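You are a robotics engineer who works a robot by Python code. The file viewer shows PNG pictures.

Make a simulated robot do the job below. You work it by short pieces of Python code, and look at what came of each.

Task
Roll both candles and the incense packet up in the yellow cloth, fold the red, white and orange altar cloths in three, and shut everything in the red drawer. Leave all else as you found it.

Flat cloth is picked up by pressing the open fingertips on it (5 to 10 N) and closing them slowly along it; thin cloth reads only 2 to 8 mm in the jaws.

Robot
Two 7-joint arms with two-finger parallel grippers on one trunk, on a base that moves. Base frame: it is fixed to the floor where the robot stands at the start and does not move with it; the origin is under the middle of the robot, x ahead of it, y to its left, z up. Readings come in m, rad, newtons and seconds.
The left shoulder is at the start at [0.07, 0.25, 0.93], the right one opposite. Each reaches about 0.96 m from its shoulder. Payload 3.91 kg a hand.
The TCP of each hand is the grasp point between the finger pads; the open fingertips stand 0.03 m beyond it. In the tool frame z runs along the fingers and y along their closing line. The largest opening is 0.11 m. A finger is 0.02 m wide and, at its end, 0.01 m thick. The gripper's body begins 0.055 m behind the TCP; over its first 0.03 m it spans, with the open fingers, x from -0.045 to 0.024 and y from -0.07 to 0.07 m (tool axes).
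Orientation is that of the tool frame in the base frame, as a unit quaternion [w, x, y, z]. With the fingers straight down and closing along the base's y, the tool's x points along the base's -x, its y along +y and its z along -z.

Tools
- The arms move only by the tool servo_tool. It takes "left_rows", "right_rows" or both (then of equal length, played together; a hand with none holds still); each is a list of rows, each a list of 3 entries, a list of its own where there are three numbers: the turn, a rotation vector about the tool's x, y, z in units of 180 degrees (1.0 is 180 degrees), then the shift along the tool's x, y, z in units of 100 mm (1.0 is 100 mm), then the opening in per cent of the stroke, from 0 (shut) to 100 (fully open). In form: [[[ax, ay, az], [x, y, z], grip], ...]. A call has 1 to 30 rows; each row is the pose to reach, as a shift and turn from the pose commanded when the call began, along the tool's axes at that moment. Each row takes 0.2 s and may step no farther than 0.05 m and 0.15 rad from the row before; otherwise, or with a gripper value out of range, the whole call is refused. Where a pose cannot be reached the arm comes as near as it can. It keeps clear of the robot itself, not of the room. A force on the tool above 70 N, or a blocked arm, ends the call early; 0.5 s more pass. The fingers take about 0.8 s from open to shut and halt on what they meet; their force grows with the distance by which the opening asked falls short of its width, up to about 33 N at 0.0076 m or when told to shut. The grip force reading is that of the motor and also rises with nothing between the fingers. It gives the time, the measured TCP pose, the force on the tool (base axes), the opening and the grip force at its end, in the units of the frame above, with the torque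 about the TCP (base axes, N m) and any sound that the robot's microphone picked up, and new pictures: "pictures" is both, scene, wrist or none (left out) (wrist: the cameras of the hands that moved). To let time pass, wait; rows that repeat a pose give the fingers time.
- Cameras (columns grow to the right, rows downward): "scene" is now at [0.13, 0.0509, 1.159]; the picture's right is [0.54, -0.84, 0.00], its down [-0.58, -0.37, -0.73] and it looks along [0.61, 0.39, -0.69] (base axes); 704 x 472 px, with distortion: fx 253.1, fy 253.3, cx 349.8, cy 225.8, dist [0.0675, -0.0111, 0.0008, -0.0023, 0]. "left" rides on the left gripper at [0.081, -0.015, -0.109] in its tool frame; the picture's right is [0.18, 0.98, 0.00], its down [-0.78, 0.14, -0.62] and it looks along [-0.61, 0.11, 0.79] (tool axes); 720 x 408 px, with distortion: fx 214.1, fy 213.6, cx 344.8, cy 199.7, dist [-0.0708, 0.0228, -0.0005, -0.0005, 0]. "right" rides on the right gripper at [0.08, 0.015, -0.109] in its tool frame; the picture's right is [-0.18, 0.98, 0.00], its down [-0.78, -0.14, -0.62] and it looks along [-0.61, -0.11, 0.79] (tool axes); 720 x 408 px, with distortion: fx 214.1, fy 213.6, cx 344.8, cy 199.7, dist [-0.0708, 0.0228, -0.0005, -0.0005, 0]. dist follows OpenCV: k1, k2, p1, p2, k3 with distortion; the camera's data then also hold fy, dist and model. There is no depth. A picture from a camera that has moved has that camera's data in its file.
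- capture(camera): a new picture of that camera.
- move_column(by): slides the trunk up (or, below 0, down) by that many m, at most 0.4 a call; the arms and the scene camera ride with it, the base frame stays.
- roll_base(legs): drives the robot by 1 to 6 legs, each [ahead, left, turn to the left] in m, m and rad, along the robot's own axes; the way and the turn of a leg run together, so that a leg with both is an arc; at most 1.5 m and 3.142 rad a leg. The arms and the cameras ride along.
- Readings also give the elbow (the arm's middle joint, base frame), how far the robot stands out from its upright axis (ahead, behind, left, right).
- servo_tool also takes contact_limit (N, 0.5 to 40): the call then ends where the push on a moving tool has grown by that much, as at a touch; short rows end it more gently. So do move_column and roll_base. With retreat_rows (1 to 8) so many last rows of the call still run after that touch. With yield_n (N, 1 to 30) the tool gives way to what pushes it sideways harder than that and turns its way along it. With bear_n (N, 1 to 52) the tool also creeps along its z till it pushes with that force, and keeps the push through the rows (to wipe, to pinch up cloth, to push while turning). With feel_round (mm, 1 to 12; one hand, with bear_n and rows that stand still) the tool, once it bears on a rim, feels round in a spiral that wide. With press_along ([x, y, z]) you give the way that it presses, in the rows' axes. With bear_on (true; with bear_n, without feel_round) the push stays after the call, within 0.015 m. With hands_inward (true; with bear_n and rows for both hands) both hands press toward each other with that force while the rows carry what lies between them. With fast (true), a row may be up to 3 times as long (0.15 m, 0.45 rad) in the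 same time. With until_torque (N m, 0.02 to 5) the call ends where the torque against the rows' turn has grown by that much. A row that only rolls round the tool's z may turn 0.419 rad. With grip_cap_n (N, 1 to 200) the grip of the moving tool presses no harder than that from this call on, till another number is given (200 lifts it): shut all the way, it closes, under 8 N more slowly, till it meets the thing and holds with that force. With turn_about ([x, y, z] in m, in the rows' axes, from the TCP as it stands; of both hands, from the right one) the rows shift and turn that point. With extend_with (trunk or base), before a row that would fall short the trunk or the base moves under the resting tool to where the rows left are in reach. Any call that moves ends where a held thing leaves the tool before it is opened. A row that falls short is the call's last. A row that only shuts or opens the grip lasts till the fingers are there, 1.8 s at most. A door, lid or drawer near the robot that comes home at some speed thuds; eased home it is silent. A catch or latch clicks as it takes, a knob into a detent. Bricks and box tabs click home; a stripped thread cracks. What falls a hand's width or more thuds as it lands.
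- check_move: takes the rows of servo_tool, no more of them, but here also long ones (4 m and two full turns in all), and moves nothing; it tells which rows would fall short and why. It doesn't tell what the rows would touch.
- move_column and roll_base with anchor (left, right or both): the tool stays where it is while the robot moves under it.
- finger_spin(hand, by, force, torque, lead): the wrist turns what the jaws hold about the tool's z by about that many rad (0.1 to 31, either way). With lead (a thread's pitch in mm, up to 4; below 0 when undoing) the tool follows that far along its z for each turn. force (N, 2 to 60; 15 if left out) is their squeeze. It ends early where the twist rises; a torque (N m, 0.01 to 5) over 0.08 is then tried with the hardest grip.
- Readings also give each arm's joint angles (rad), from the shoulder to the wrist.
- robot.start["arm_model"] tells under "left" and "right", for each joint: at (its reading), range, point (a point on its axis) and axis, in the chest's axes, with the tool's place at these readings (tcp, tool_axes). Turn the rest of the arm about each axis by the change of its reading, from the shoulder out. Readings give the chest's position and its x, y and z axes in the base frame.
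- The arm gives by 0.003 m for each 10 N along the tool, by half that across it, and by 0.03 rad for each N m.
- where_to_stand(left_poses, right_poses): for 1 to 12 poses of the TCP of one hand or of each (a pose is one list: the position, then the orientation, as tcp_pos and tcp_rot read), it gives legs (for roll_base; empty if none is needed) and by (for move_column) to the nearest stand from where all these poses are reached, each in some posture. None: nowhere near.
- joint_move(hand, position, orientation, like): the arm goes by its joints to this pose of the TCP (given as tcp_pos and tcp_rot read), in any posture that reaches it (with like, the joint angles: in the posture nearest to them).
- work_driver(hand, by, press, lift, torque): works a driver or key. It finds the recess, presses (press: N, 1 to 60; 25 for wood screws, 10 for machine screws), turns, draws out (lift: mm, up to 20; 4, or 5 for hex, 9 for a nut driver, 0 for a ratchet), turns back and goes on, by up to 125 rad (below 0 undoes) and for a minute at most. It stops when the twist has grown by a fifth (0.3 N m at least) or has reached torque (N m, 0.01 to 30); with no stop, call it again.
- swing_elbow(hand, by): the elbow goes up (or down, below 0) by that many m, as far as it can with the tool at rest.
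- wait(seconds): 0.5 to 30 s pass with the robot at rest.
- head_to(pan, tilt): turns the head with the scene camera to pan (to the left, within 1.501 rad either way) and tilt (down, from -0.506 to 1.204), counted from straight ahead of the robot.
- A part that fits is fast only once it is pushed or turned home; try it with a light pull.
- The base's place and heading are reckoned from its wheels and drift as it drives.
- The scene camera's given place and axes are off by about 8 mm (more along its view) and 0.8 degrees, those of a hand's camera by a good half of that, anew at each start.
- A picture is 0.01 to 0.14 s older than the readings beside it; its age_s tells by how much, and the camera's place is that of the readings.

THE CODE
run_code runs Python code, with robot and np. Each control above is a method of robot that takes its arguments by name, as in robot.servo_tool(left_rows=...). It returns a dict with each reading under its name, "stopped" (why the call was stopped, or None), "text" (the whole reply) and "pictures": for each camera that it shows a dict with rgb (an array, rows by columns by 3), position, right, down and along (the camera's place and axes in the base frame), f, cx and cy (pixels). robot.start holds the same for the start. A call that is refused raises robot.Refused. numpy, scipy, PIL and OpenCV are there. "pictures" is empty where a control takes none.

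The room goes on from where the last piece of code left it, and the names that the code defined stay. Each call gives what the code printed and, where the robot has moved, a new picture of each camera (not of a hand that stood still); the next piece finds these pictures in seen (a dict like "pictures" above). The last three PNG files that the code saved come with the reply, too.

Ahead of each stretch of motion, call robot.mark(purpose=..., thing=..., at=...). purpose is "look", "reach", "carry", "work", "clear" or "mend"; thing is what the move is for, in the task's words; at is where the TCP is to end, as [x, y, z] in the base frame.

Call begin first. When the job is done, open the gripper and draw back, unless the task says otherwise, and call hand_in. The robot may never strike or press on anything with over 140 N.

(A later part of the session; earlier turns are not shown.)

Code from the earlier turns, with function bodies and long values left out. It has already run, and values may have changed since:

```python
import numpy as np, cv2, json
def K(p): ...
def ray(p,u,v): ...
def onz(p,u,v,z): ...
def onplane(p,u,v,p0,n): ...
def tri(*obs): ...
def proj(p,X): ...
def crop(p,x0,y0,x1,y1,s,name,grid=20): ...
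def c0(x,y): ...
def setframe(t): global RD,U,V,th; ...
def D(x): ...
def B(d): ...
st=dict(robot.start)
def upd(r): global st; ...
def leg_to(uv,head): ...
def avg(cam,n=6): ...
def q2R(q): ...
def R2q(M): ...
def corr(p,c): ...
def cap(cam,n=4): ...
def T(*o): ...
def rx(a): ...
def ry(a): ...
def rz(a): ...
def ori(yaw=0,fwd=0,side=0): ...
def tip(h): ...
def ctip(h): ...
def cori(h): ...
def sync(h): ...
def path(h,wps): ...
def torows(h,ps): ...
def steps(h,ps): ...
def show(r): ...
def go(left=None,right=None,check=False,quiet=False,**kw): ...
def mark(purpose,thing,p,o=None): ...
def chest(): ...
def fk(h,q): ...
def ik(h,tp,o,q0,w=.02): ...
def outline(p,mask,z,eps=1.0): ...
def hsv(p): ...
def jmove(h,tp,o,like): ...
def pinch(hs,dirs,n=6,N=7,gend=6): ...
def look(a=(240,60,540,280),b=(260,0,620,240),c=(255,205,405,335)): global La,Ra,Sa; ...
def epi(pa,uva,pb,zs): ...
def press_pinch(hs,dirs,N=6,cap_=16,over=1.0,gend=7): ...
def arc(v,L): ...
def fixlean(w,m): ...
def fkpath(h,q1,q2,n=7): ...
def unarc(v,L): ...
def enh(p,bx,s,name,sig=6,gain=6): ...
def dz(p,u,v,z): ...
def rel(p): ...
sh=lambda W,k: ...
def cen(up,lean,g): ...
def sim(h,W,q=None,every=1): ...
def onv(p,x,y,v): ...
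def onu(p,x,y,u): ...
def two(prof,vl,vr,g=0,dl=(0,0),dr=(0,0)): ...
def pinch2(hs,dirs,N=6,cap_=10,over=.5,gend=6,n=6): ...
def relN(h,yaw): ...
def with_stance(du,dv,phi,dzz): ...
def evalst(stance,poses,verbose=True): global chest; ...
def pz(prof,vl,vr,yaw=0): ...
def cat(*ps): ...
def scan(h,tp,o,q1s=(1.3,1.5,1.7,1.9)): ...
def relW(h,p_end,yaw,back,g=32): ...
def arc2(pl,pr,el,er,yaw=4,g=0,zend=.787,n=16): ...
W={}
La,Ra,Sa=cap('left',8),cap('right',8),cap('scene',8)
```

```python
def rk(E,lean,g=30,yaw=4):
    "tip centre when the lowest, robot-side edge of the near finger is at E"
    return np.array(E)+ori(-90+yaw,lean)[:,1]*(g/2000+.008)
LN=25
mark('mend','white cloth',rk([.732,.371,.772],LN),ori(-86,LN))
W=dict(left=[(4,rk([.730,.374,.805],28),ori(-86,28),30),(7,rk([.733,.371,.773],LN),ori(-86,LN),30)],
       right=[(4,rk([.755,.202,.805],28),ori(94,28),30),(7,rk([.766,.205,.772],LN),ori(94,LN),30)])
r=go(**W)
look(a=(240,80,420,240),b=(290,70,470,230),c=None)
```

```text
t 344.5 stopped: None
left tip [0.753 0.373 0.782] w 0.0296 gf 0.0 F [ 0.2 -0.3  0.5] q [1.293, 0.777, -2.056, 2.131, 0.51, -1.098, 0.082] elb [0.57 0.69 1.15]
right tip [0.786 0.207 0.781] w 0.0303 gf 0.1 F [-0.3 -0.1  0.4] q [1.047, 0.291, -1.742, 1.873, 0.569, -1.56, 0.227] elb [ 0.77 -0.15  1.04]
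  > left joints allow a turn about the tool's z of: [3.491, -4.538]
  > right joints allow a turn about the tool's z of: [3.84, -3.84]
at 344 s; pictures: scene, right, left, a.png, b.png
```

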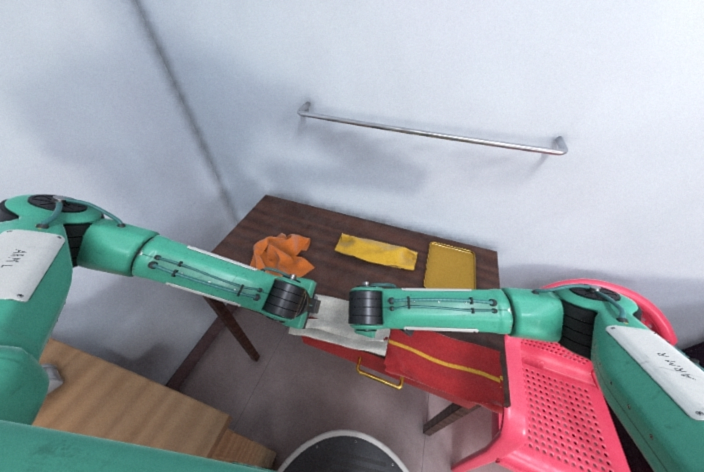

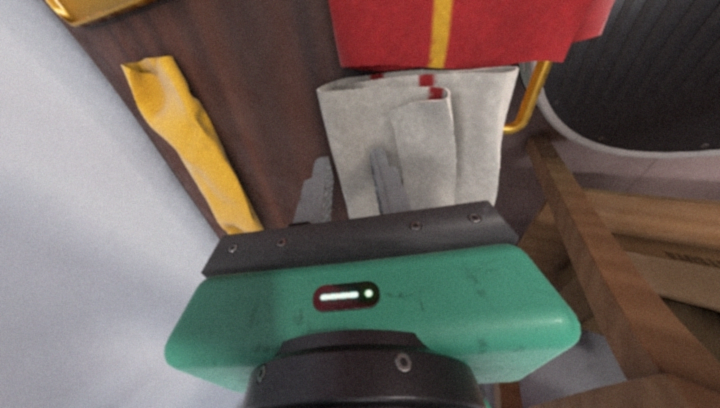

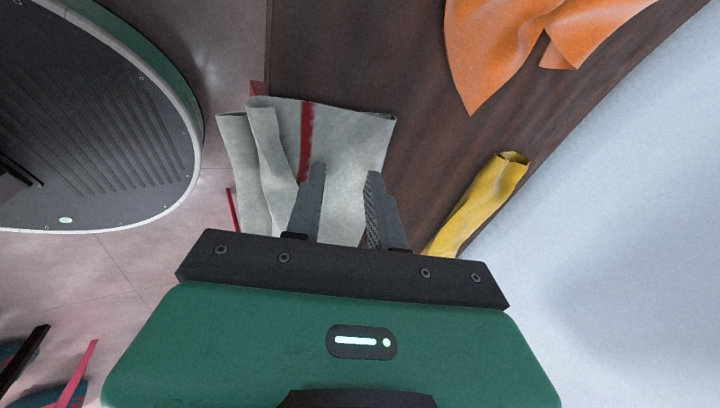

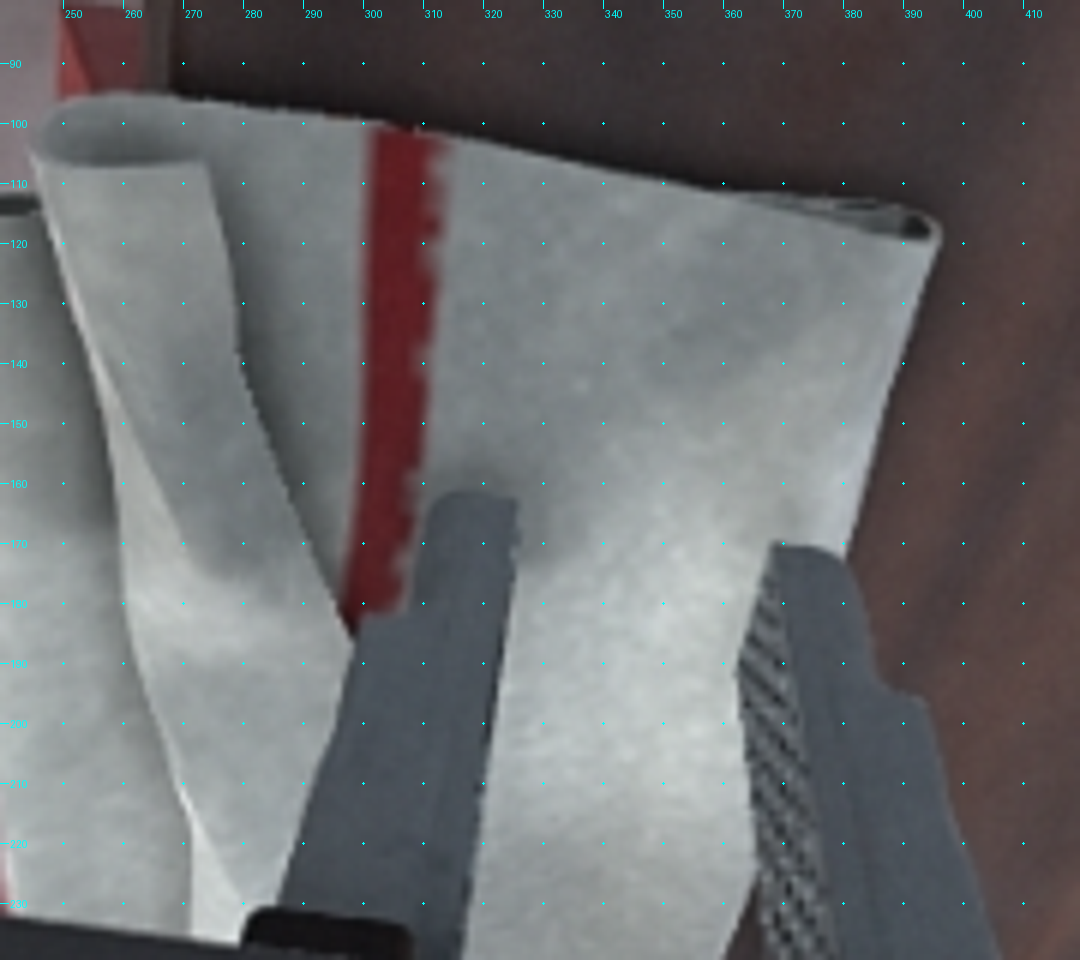

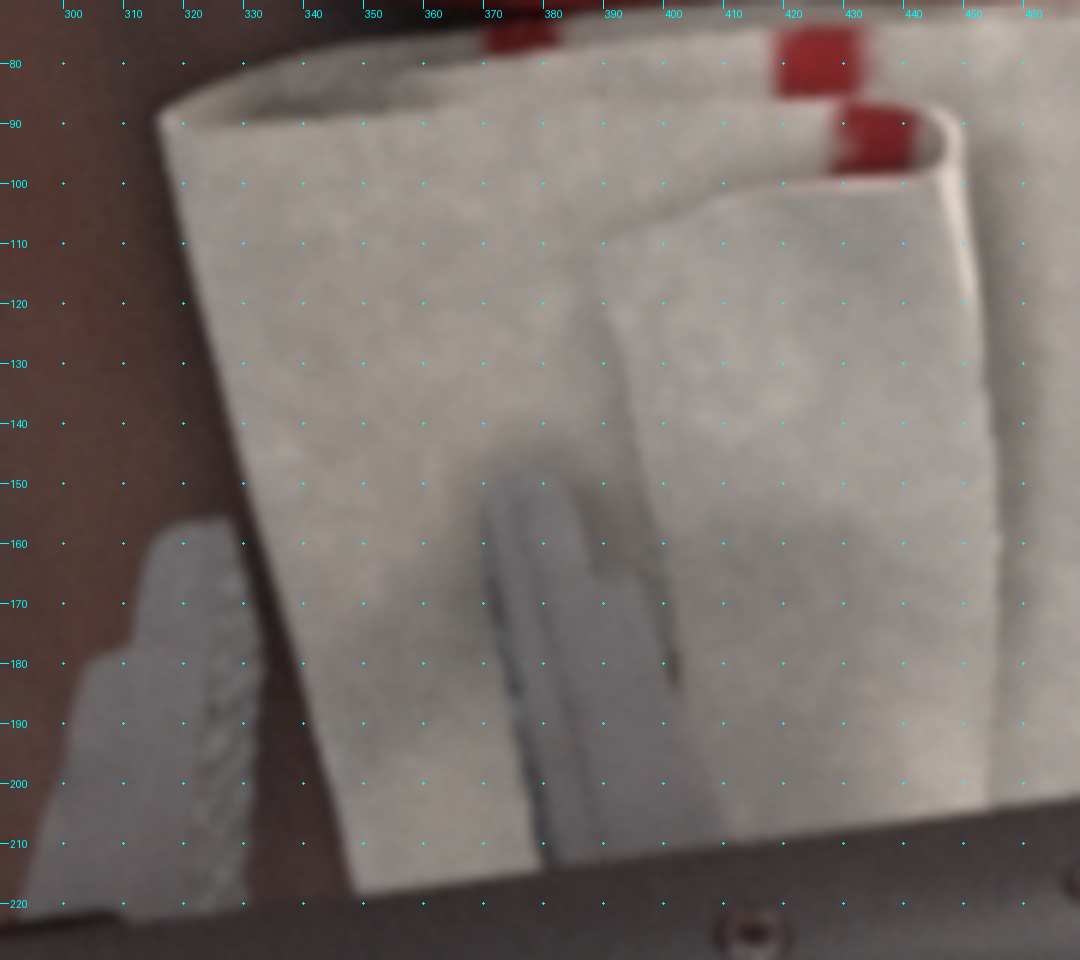

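```python
mark('mend','white cloth',rk([.655,.366,.785],LN),ori(-86,LN))
W=dict(left=[(4,rk([.712,.370,.772],LN),ori(-86,LN),30),(10,rk([.680,.368,.771],LN),ori(-86,LN),30),(13,rk([.660,.366,.772],LN),ori(-86,LN),30),(15,rk([.652,.366,.795],LN),ori(-86,LN),30)],
       right=[(4,rk([.738,.203,.7705],LN),ori(94,LN),30),(10,rk([.692,.200,.771],LN),ori(94,LN),30),(13,rk([.670,.198,.773],LN),ori(94,LN),30),(15,rk([.662,.198,.795],LN),ori(94,LN),30)])
r=go(**W)
look(a=(260,60,480,240),b=(220,40,440,230),c=None)
```

```text
t 347.9 stopped: None
left tip [0.672 0.368 0.805] w 0.0296 gf 0.0 F [ 0.3 -0.3  0.3] q [1.243, 0.853, -2.089, 2.353, 0.377, -1.248, 0.175] elb [0.54 0.71 1.14]
right tip [0.683 0.2   0.804] w 0.0303 gf 0.0 F [ 0.1 -0.3 -0.1] q [0.988, 0.232, -1.792, 2.086, 0.518, -1.778, 0.41] elb [ 0.76 -0.13  1.02]
  > left joints allow a turn about the tool's z of: [3.491, -4.538]
  > right joints allow a turn about the tool's z of: [3.84, -4.014]
at 348 s; pictures: scene, right, left, a.png, b.png
```

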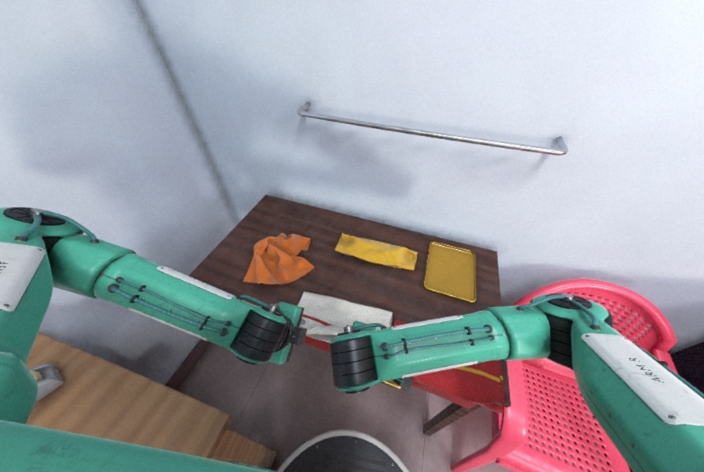

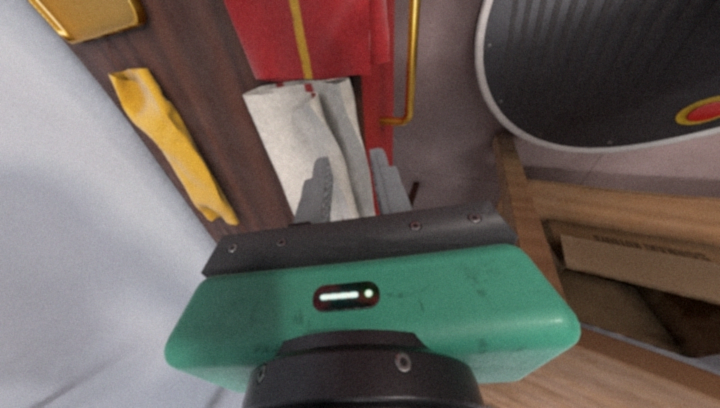

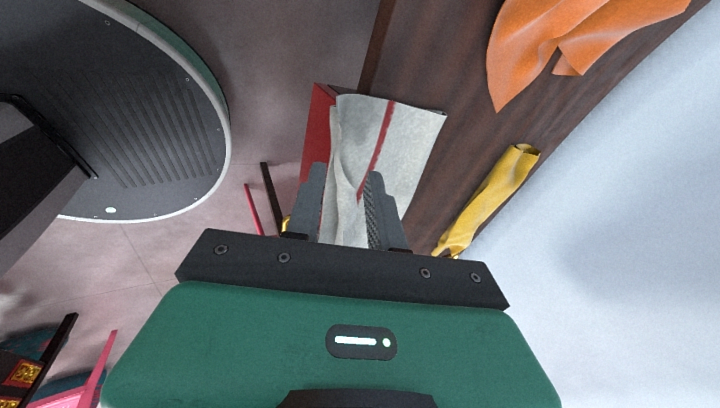

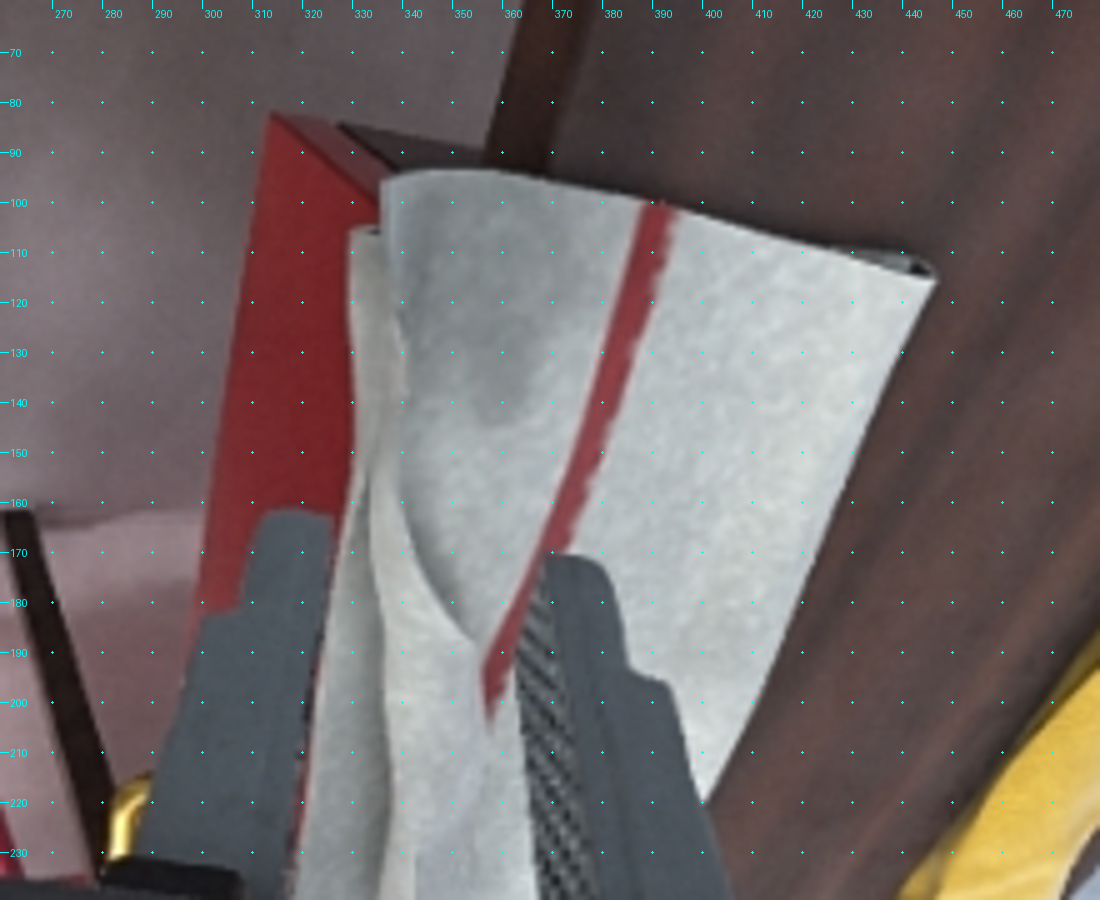

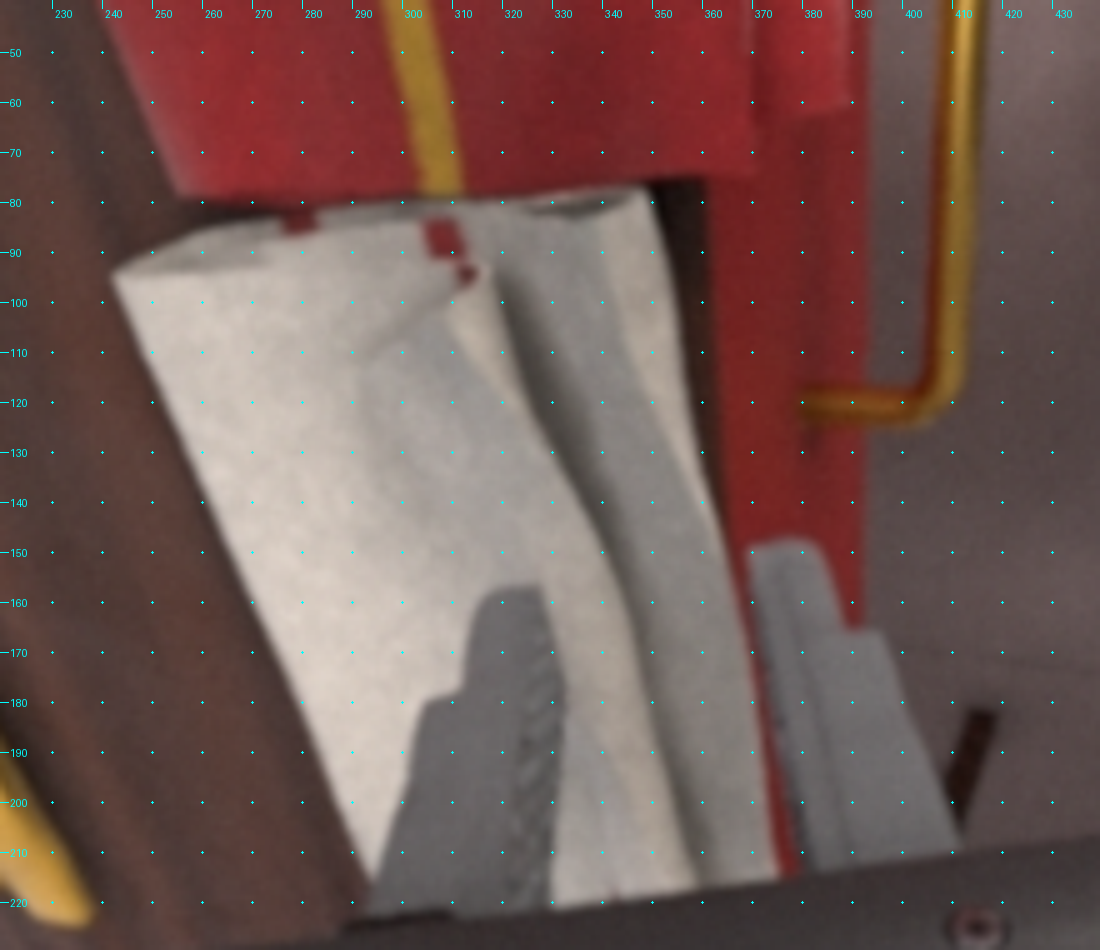

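```python
for n,p,z,pts in(('L hem',La,.775,[(336,96),(340,150),(345,178),(355,190),(357,205),(350,228)]),('L apex',La,.775,[(333,160),(336,190),(338,220)]),('L far',La,.775,[(447,115),(425,160),(400,220)]),('L near',La,.757,[(330,106),(330,150),(320,220)]),
  ('R hem',Ra,.771,[(291,112),(295,130),(305,150)]),('R apex',Ra,.775,[(317,95),(328,127),(342,152),(358,216)]),('R far',Ra,.774,[(242,94),(265,150),(294,215)]),('R near',Ra,.762,[(349,78),(358,125),(368,165),(375,214)])):
    print(n,[dz(p,*x,z).tolist() for x in pts])
enh(Ra,(260,70,400,230),7,'b.png',4,10);enh(La,(300,90,420,240),7,'a.png',4,10);crop(cap('scene',8),280,280,400,360,9,'c.png',10)
```

```text
L hem [[0.6669, 0.4154, 0.775], [0.6812, 0.3732, 0.775], [0.6941, 0.3441, 0.775], [0.7102, 0.3285, 0.775], [0.7197, 0.3069, 0.775], [0.722, 0.2694, 0.775]]
L apex [[0.6769, 0.3635, 0.775], [0.688, 0.3301, 0.775], [0.7012, 0.2867, 0.775]]
L far [[0.7883, 0.4162, 0.775], [0.79, 0.3652, 0.775], [0.8031, 0.269, 0.775]]
L near [[0.6722, 0.4031, 0.757], [0.6811, 0.3637, 0.757], [0.6888, 0.2712, 0.757]]
R hem [[0.7549, 0.175, 0.771], [0.7558, 0.1929, 0.771], [0.7494, 0.2144, 0.771]]
R apex [[0.7196, 0.1594, 0.775], [0.7141, 0.1867, 0.775], [0.7034, 0.2103, 0.775], [0.694, 0.2899, 0.775]]
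R far [[0.8089, 0.156, 0.774], [0.8051, 0.2178, 0.774], [0.7955, 0.3181, 0.774]]
R near [[0.6949, 0.1501, 0.762], [0.6906, 0.1887, 0.762], [0.6833, 0.2289, 0.762], [0.6781, 0.2937, 0.762]]
at 348 s; pictures: b.png, a.png, c.png
```

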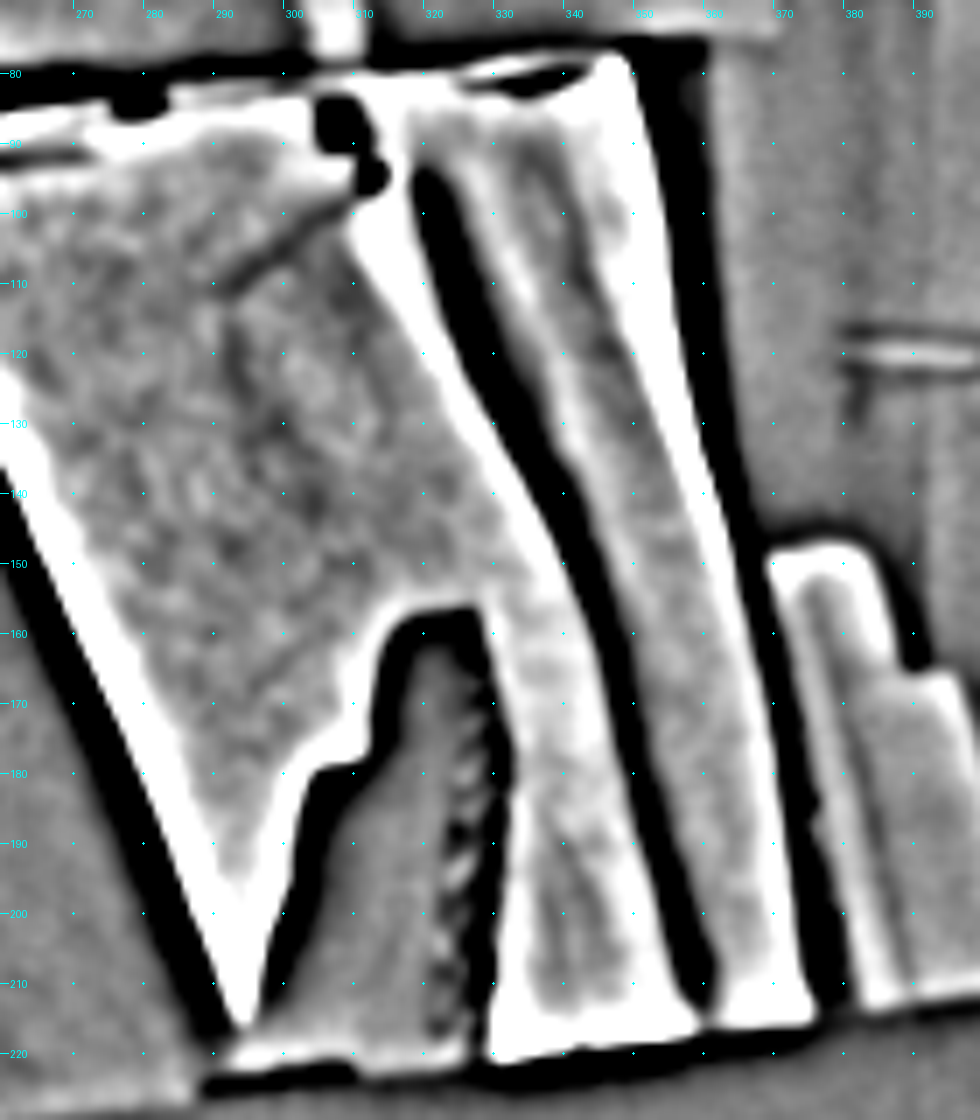

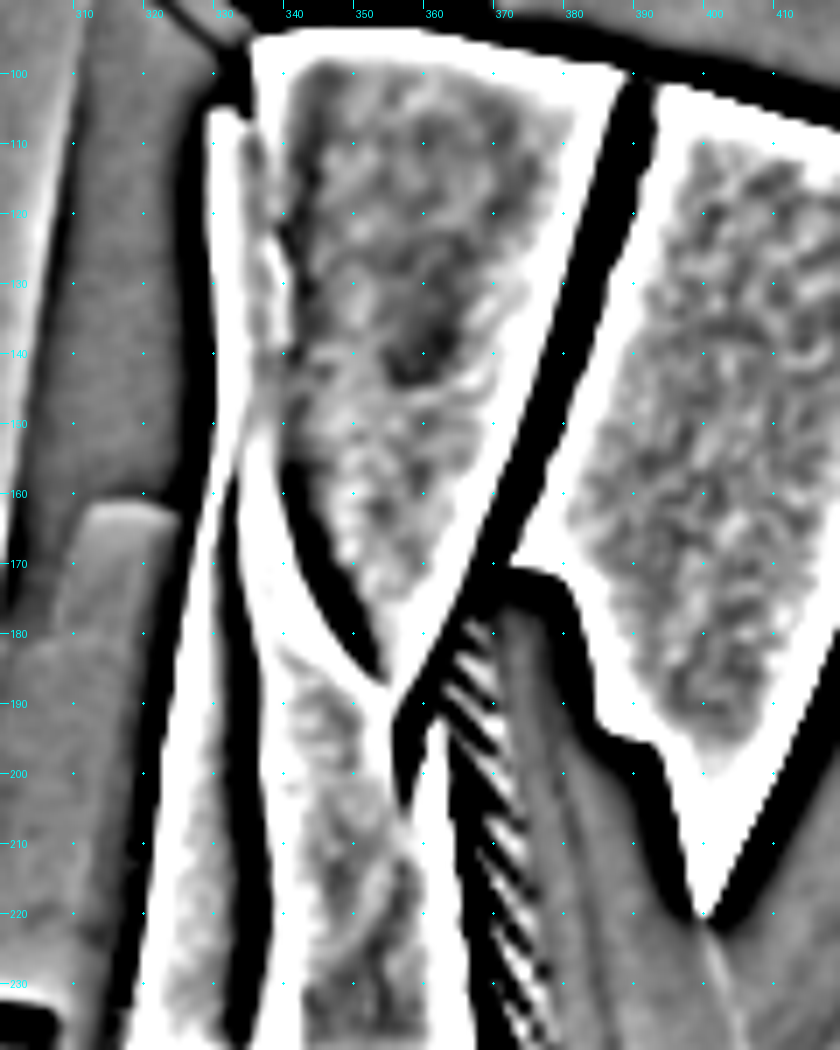

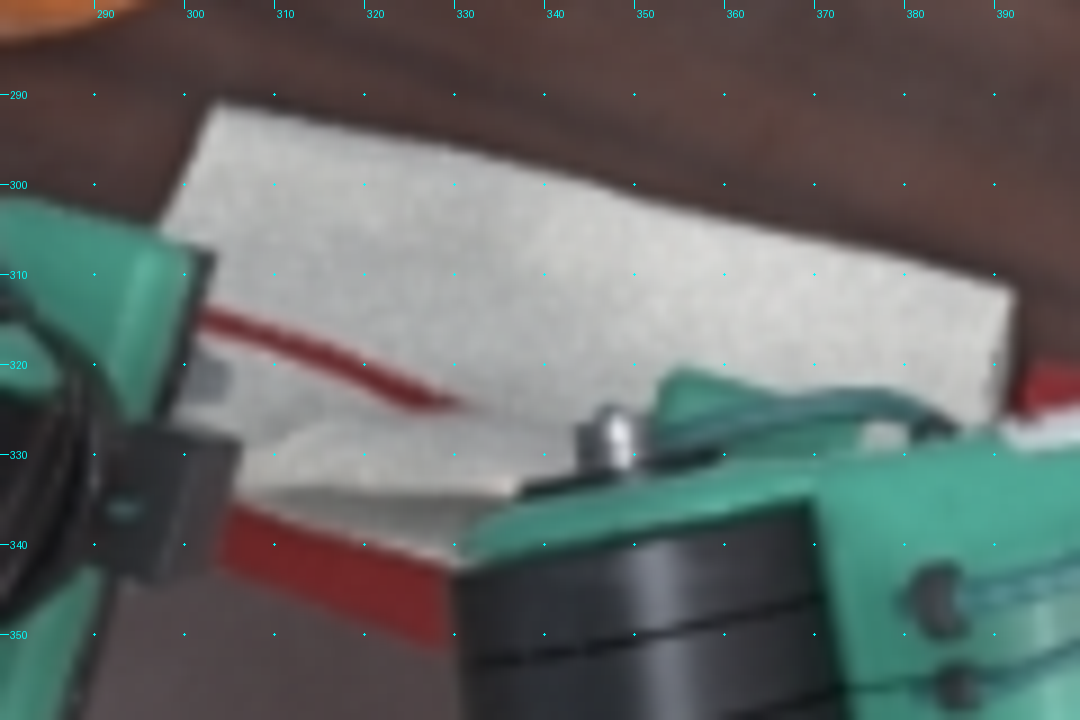

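```python
def fe(P,lean,g,yaw=4):
    "tip centre when the far finger's pad edge is at P"
    return np.array(P)-ori(-90+yaw,lean)[:,1]*g/2000
LN=3;G_=95
mark('mend','white cloth',fe([.737,.315,.768],LN,G_),ori(-86,LN))
W=dict(left=[(5,fe([.737,.318,.798],8,G_),ori(-86,8),G_),(8,fe([.738,.315,.772],LN,G_),ori(-86,LN),G_),(10,fe([.738,.315,.768],LN,G_),ori(-86,LN),G_),(12,None,None,G_)],
       right=[(5,fe([.765,.2,.798],8,G_),ori(94,8),G_),(8,fe([.767,.2,.771],LN,G_),ori(94,LN),G_),(10,fe([.767,.2,.7665],LN,G_),ori(94,LN),G_),(12,None,None,G_)])
r=go(**W);print(r.get('left_mean force'),r.get('right_mean force'),ctip('left'),ctip('right'))
look(a=(300,80,480,240),b=(220,60,400,230),c=None)
```

```text
t 350.6 stopped: None
left tip [0.69  0.311 0.766] w 0.0947 gf 0.1 F [0.3 0.1 0.5] q [1.281, 0.609, -2.009, 2.073, 0.977, -1.19, -0.017] elb [0.62 0.64 1.13]
right tip [0.719 0.197 0.763] w 0.0955 gf 0.1 F [ 0.1 -0.3  0.6] q [0.962, 0.333, -1.625, 1.874, 0.887, -1.518, 0.108] elb [ 0.75 -0.17  1.02]
  > left joints allow a turn about the tool's z of: [2.618, -2.618]
  > right joints allow a turn about the tool's z of: [2.269, -3.142]
[0.12, 0.18, 0.5] [0.1, -0.09, 0.55] [0.691 0.312 0.766] [0.72  0.197 0.764]
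at 351 s; pictures: scene, right, left, a.png, b.png
```

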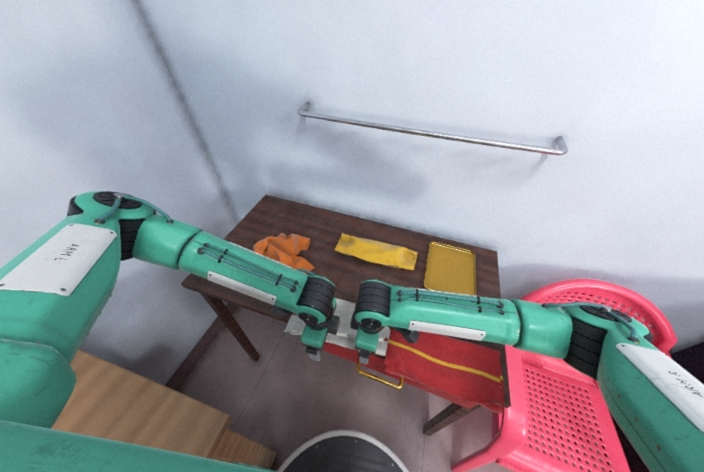

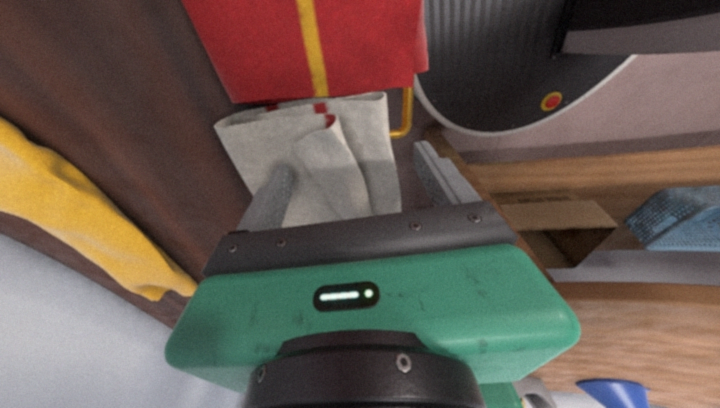

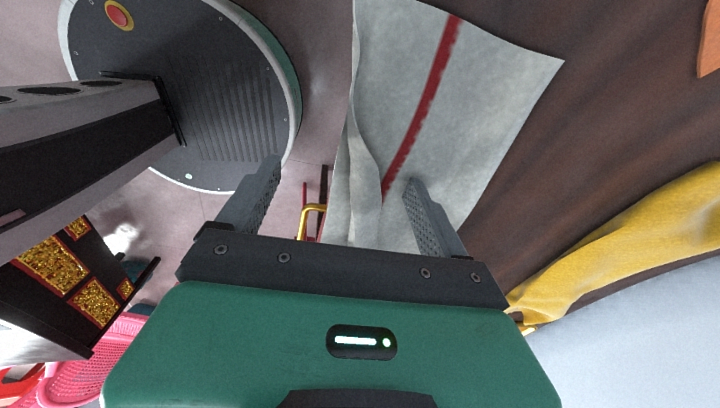

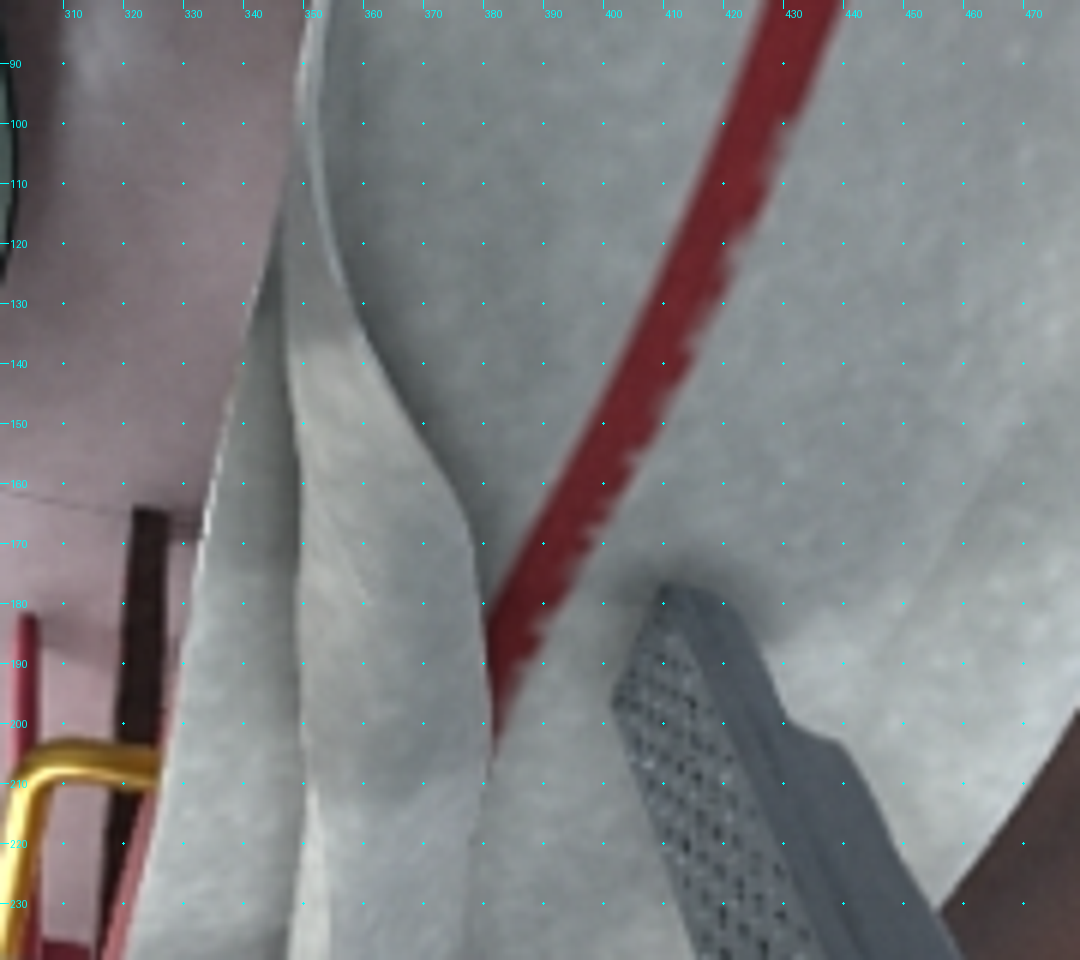

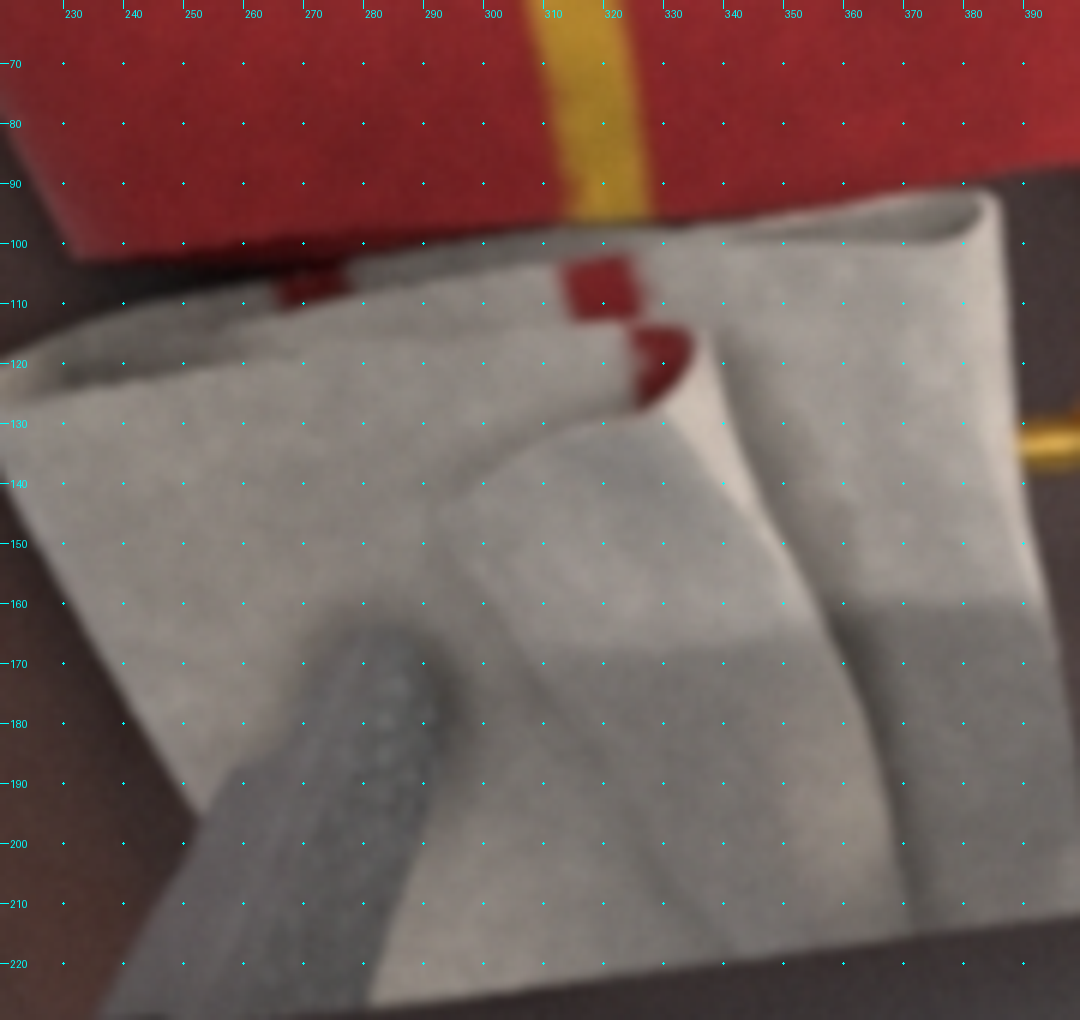

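```python
mark('mend','white cloth',fe([.665,.311,.768],LN,G_),ori(-86,LN))
W=dict(left=[(8,fe([.700,.313,.768],LN,G_),ori(-86,LN),G_)],
       right=[(8,fe([.725,.197,.7668],LN,G_),ori(94,LN),G_)])
r=go(**W)
look(a=(320,0,620,240),b=(140,60,420,230),c=None)
```

```text
t 352.6 stopped: None
left tip [0.652 0.31  0.766] w 0.0947 gf 0.0 F [0.2 0.2 0.4] q [1.26, 0.623, -2.044, 2.164, 0.904, -1.216, 0.072] elb [0.61 0.65 1.13]
right tip [0.677 0.193 0.764] w 0.0955 gf 0.1 F [-0.1 -0.4  0.4] q [0.935, 0.325, -1.663, 1.958, 0.845, -1.552, 0.202] elb [ 0.75 -0.17  1.01]
  > left joints allow a turn about the tool's z of: [2.618, -2.618]
  > right joints allow a turn about the tool's z of: [2.443, -2.967]
at 353 s; pictures: scene, right, left, a.png, b.png
```

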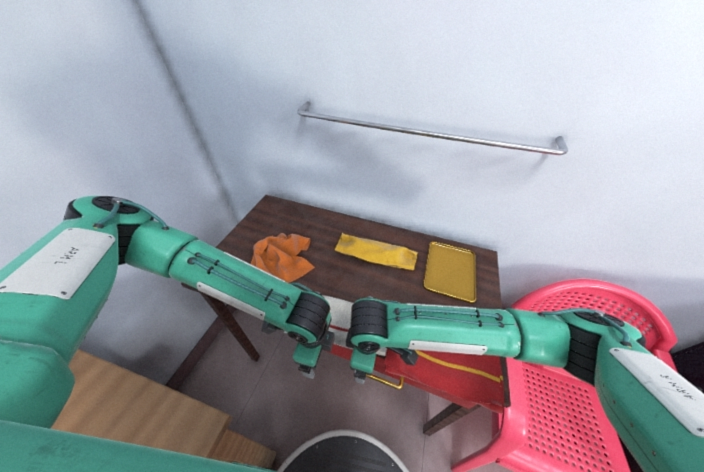

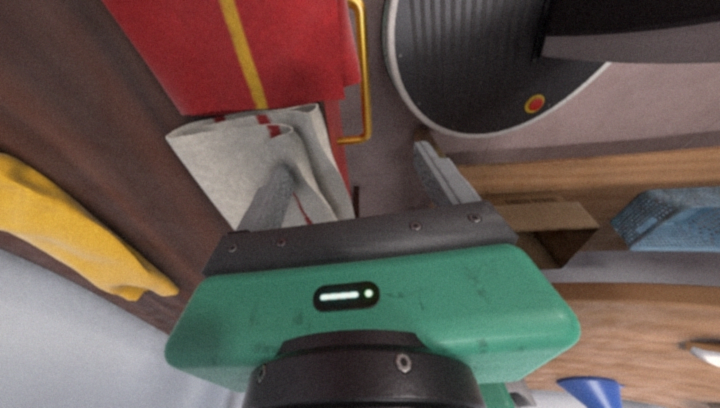

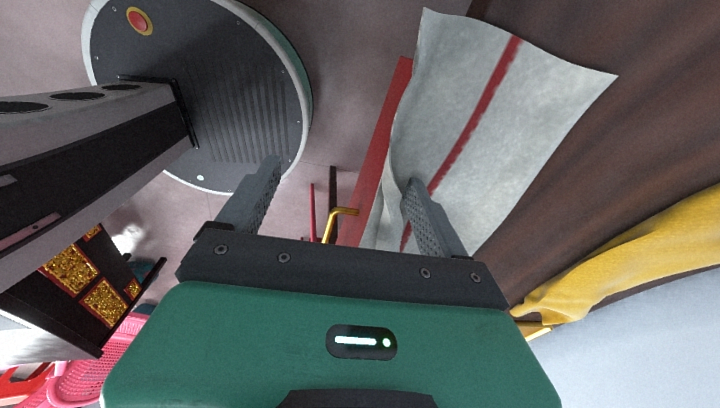

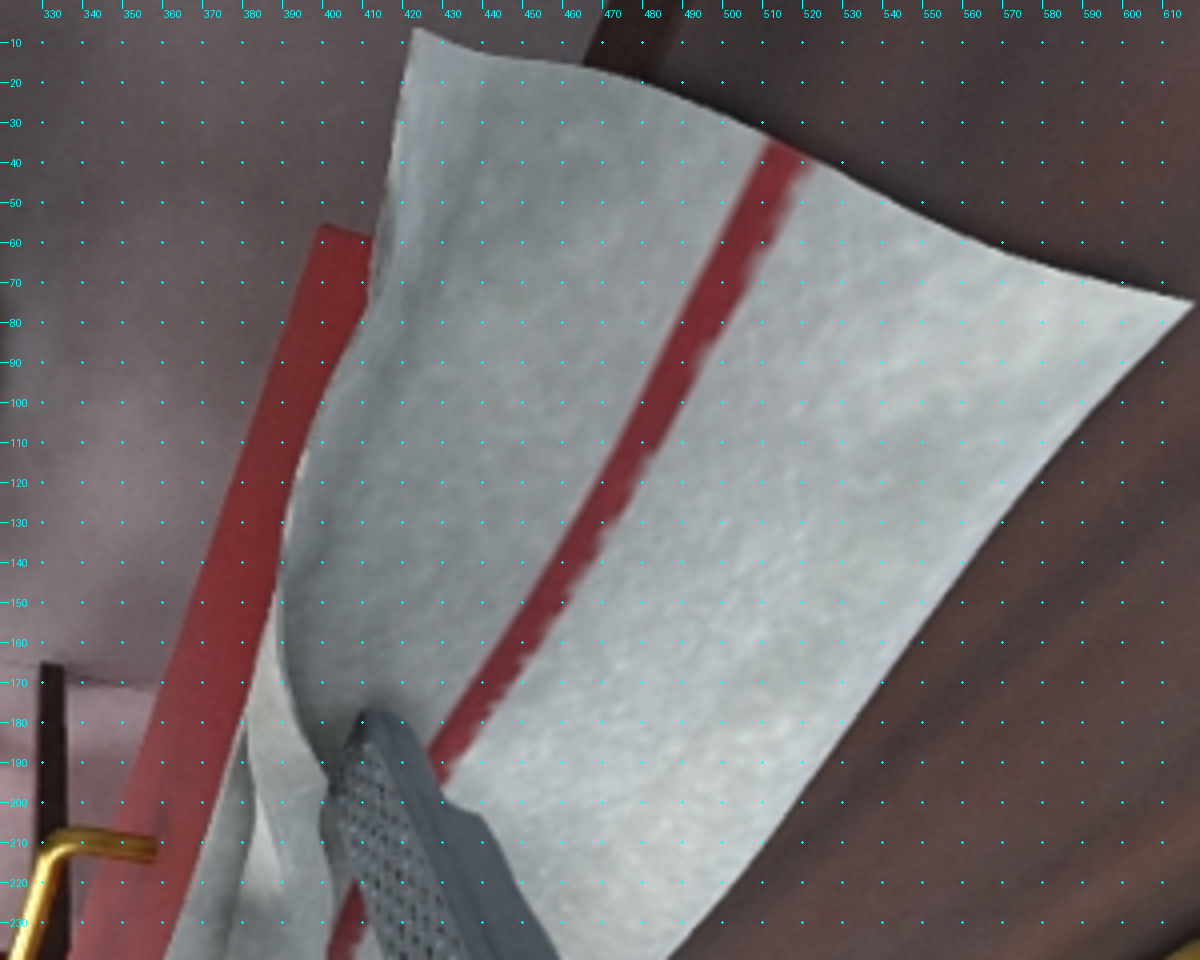

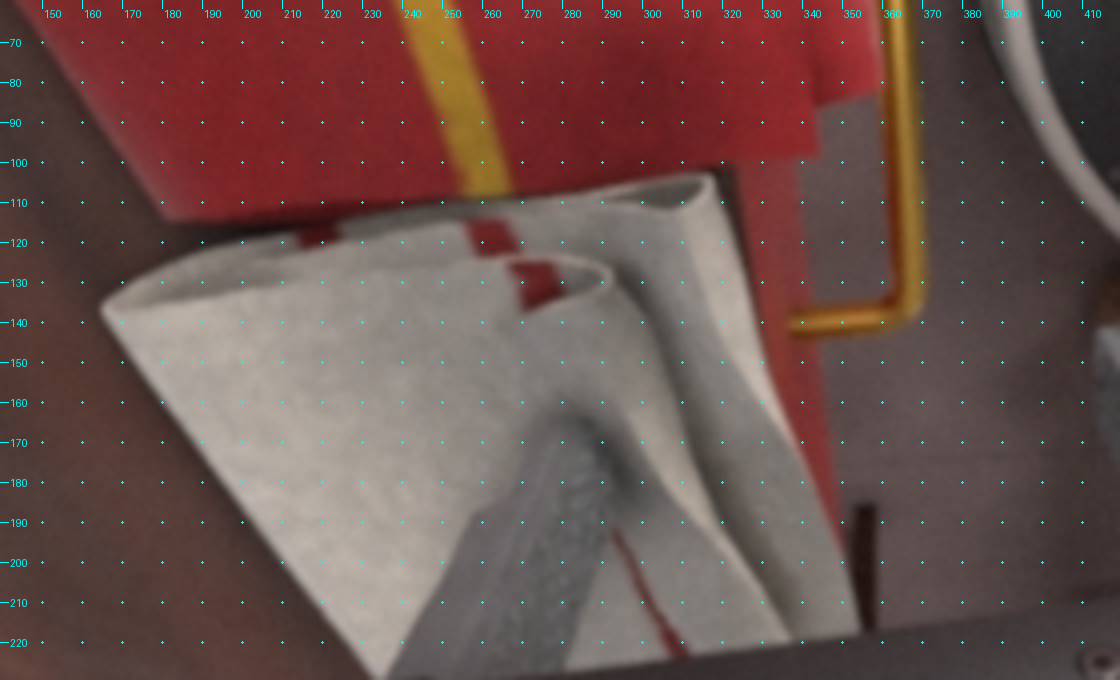

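```python
W=dict(left=[(9,fe([.665,.311,.768],LN,G_),ori(-86,LN),G_),(13,fe([.648,.310,.765],LN,G_),ori(-86,LN),G_),(16,fe([.642,.312,.79],LN,G_),ori(-86,LN),G_)],
       right=[(9,fe([.680,.194,.7672],LN,G_),ori(94,LN),G_),(13,fe([.652,.192,.765],LN,G_),ori(94,LN),G_),(16,fe([.644,.192,.79],LN,G_),ori(94,LN),G_)])
r=go(**W)
look(a=(380,40,660,260),b=(100,80,340,260),c=(270,270,420,370))
```

```text
t 356.3 stopped: None
left tip [0.595 0.308 0.788] w 0.0947 gf 0.0 F [0.3 0.1 0.3] q [1.239, 0.653, -2.072, 2.327, 0.817, -1.302, 0.197] elb [0.6  0.66 1.12]
right tip [0.596 0.189 0.787] w 0.0955 gf 0.2 F [-0.2 -0.   0. ] q [0.873, 0.276, -1.7, 2.124, 0.778, -1.686, 0.38] elb [ 0.73 -0.15  0.99]
  > left joints allow a turn about the tool's z of: [2.793, -2.443]
  > right joints allow a turn about the tool's z of: [2.618, -2.793]
at 356 s; pictures: scene, right, left, a.png, b.png, c.png
```

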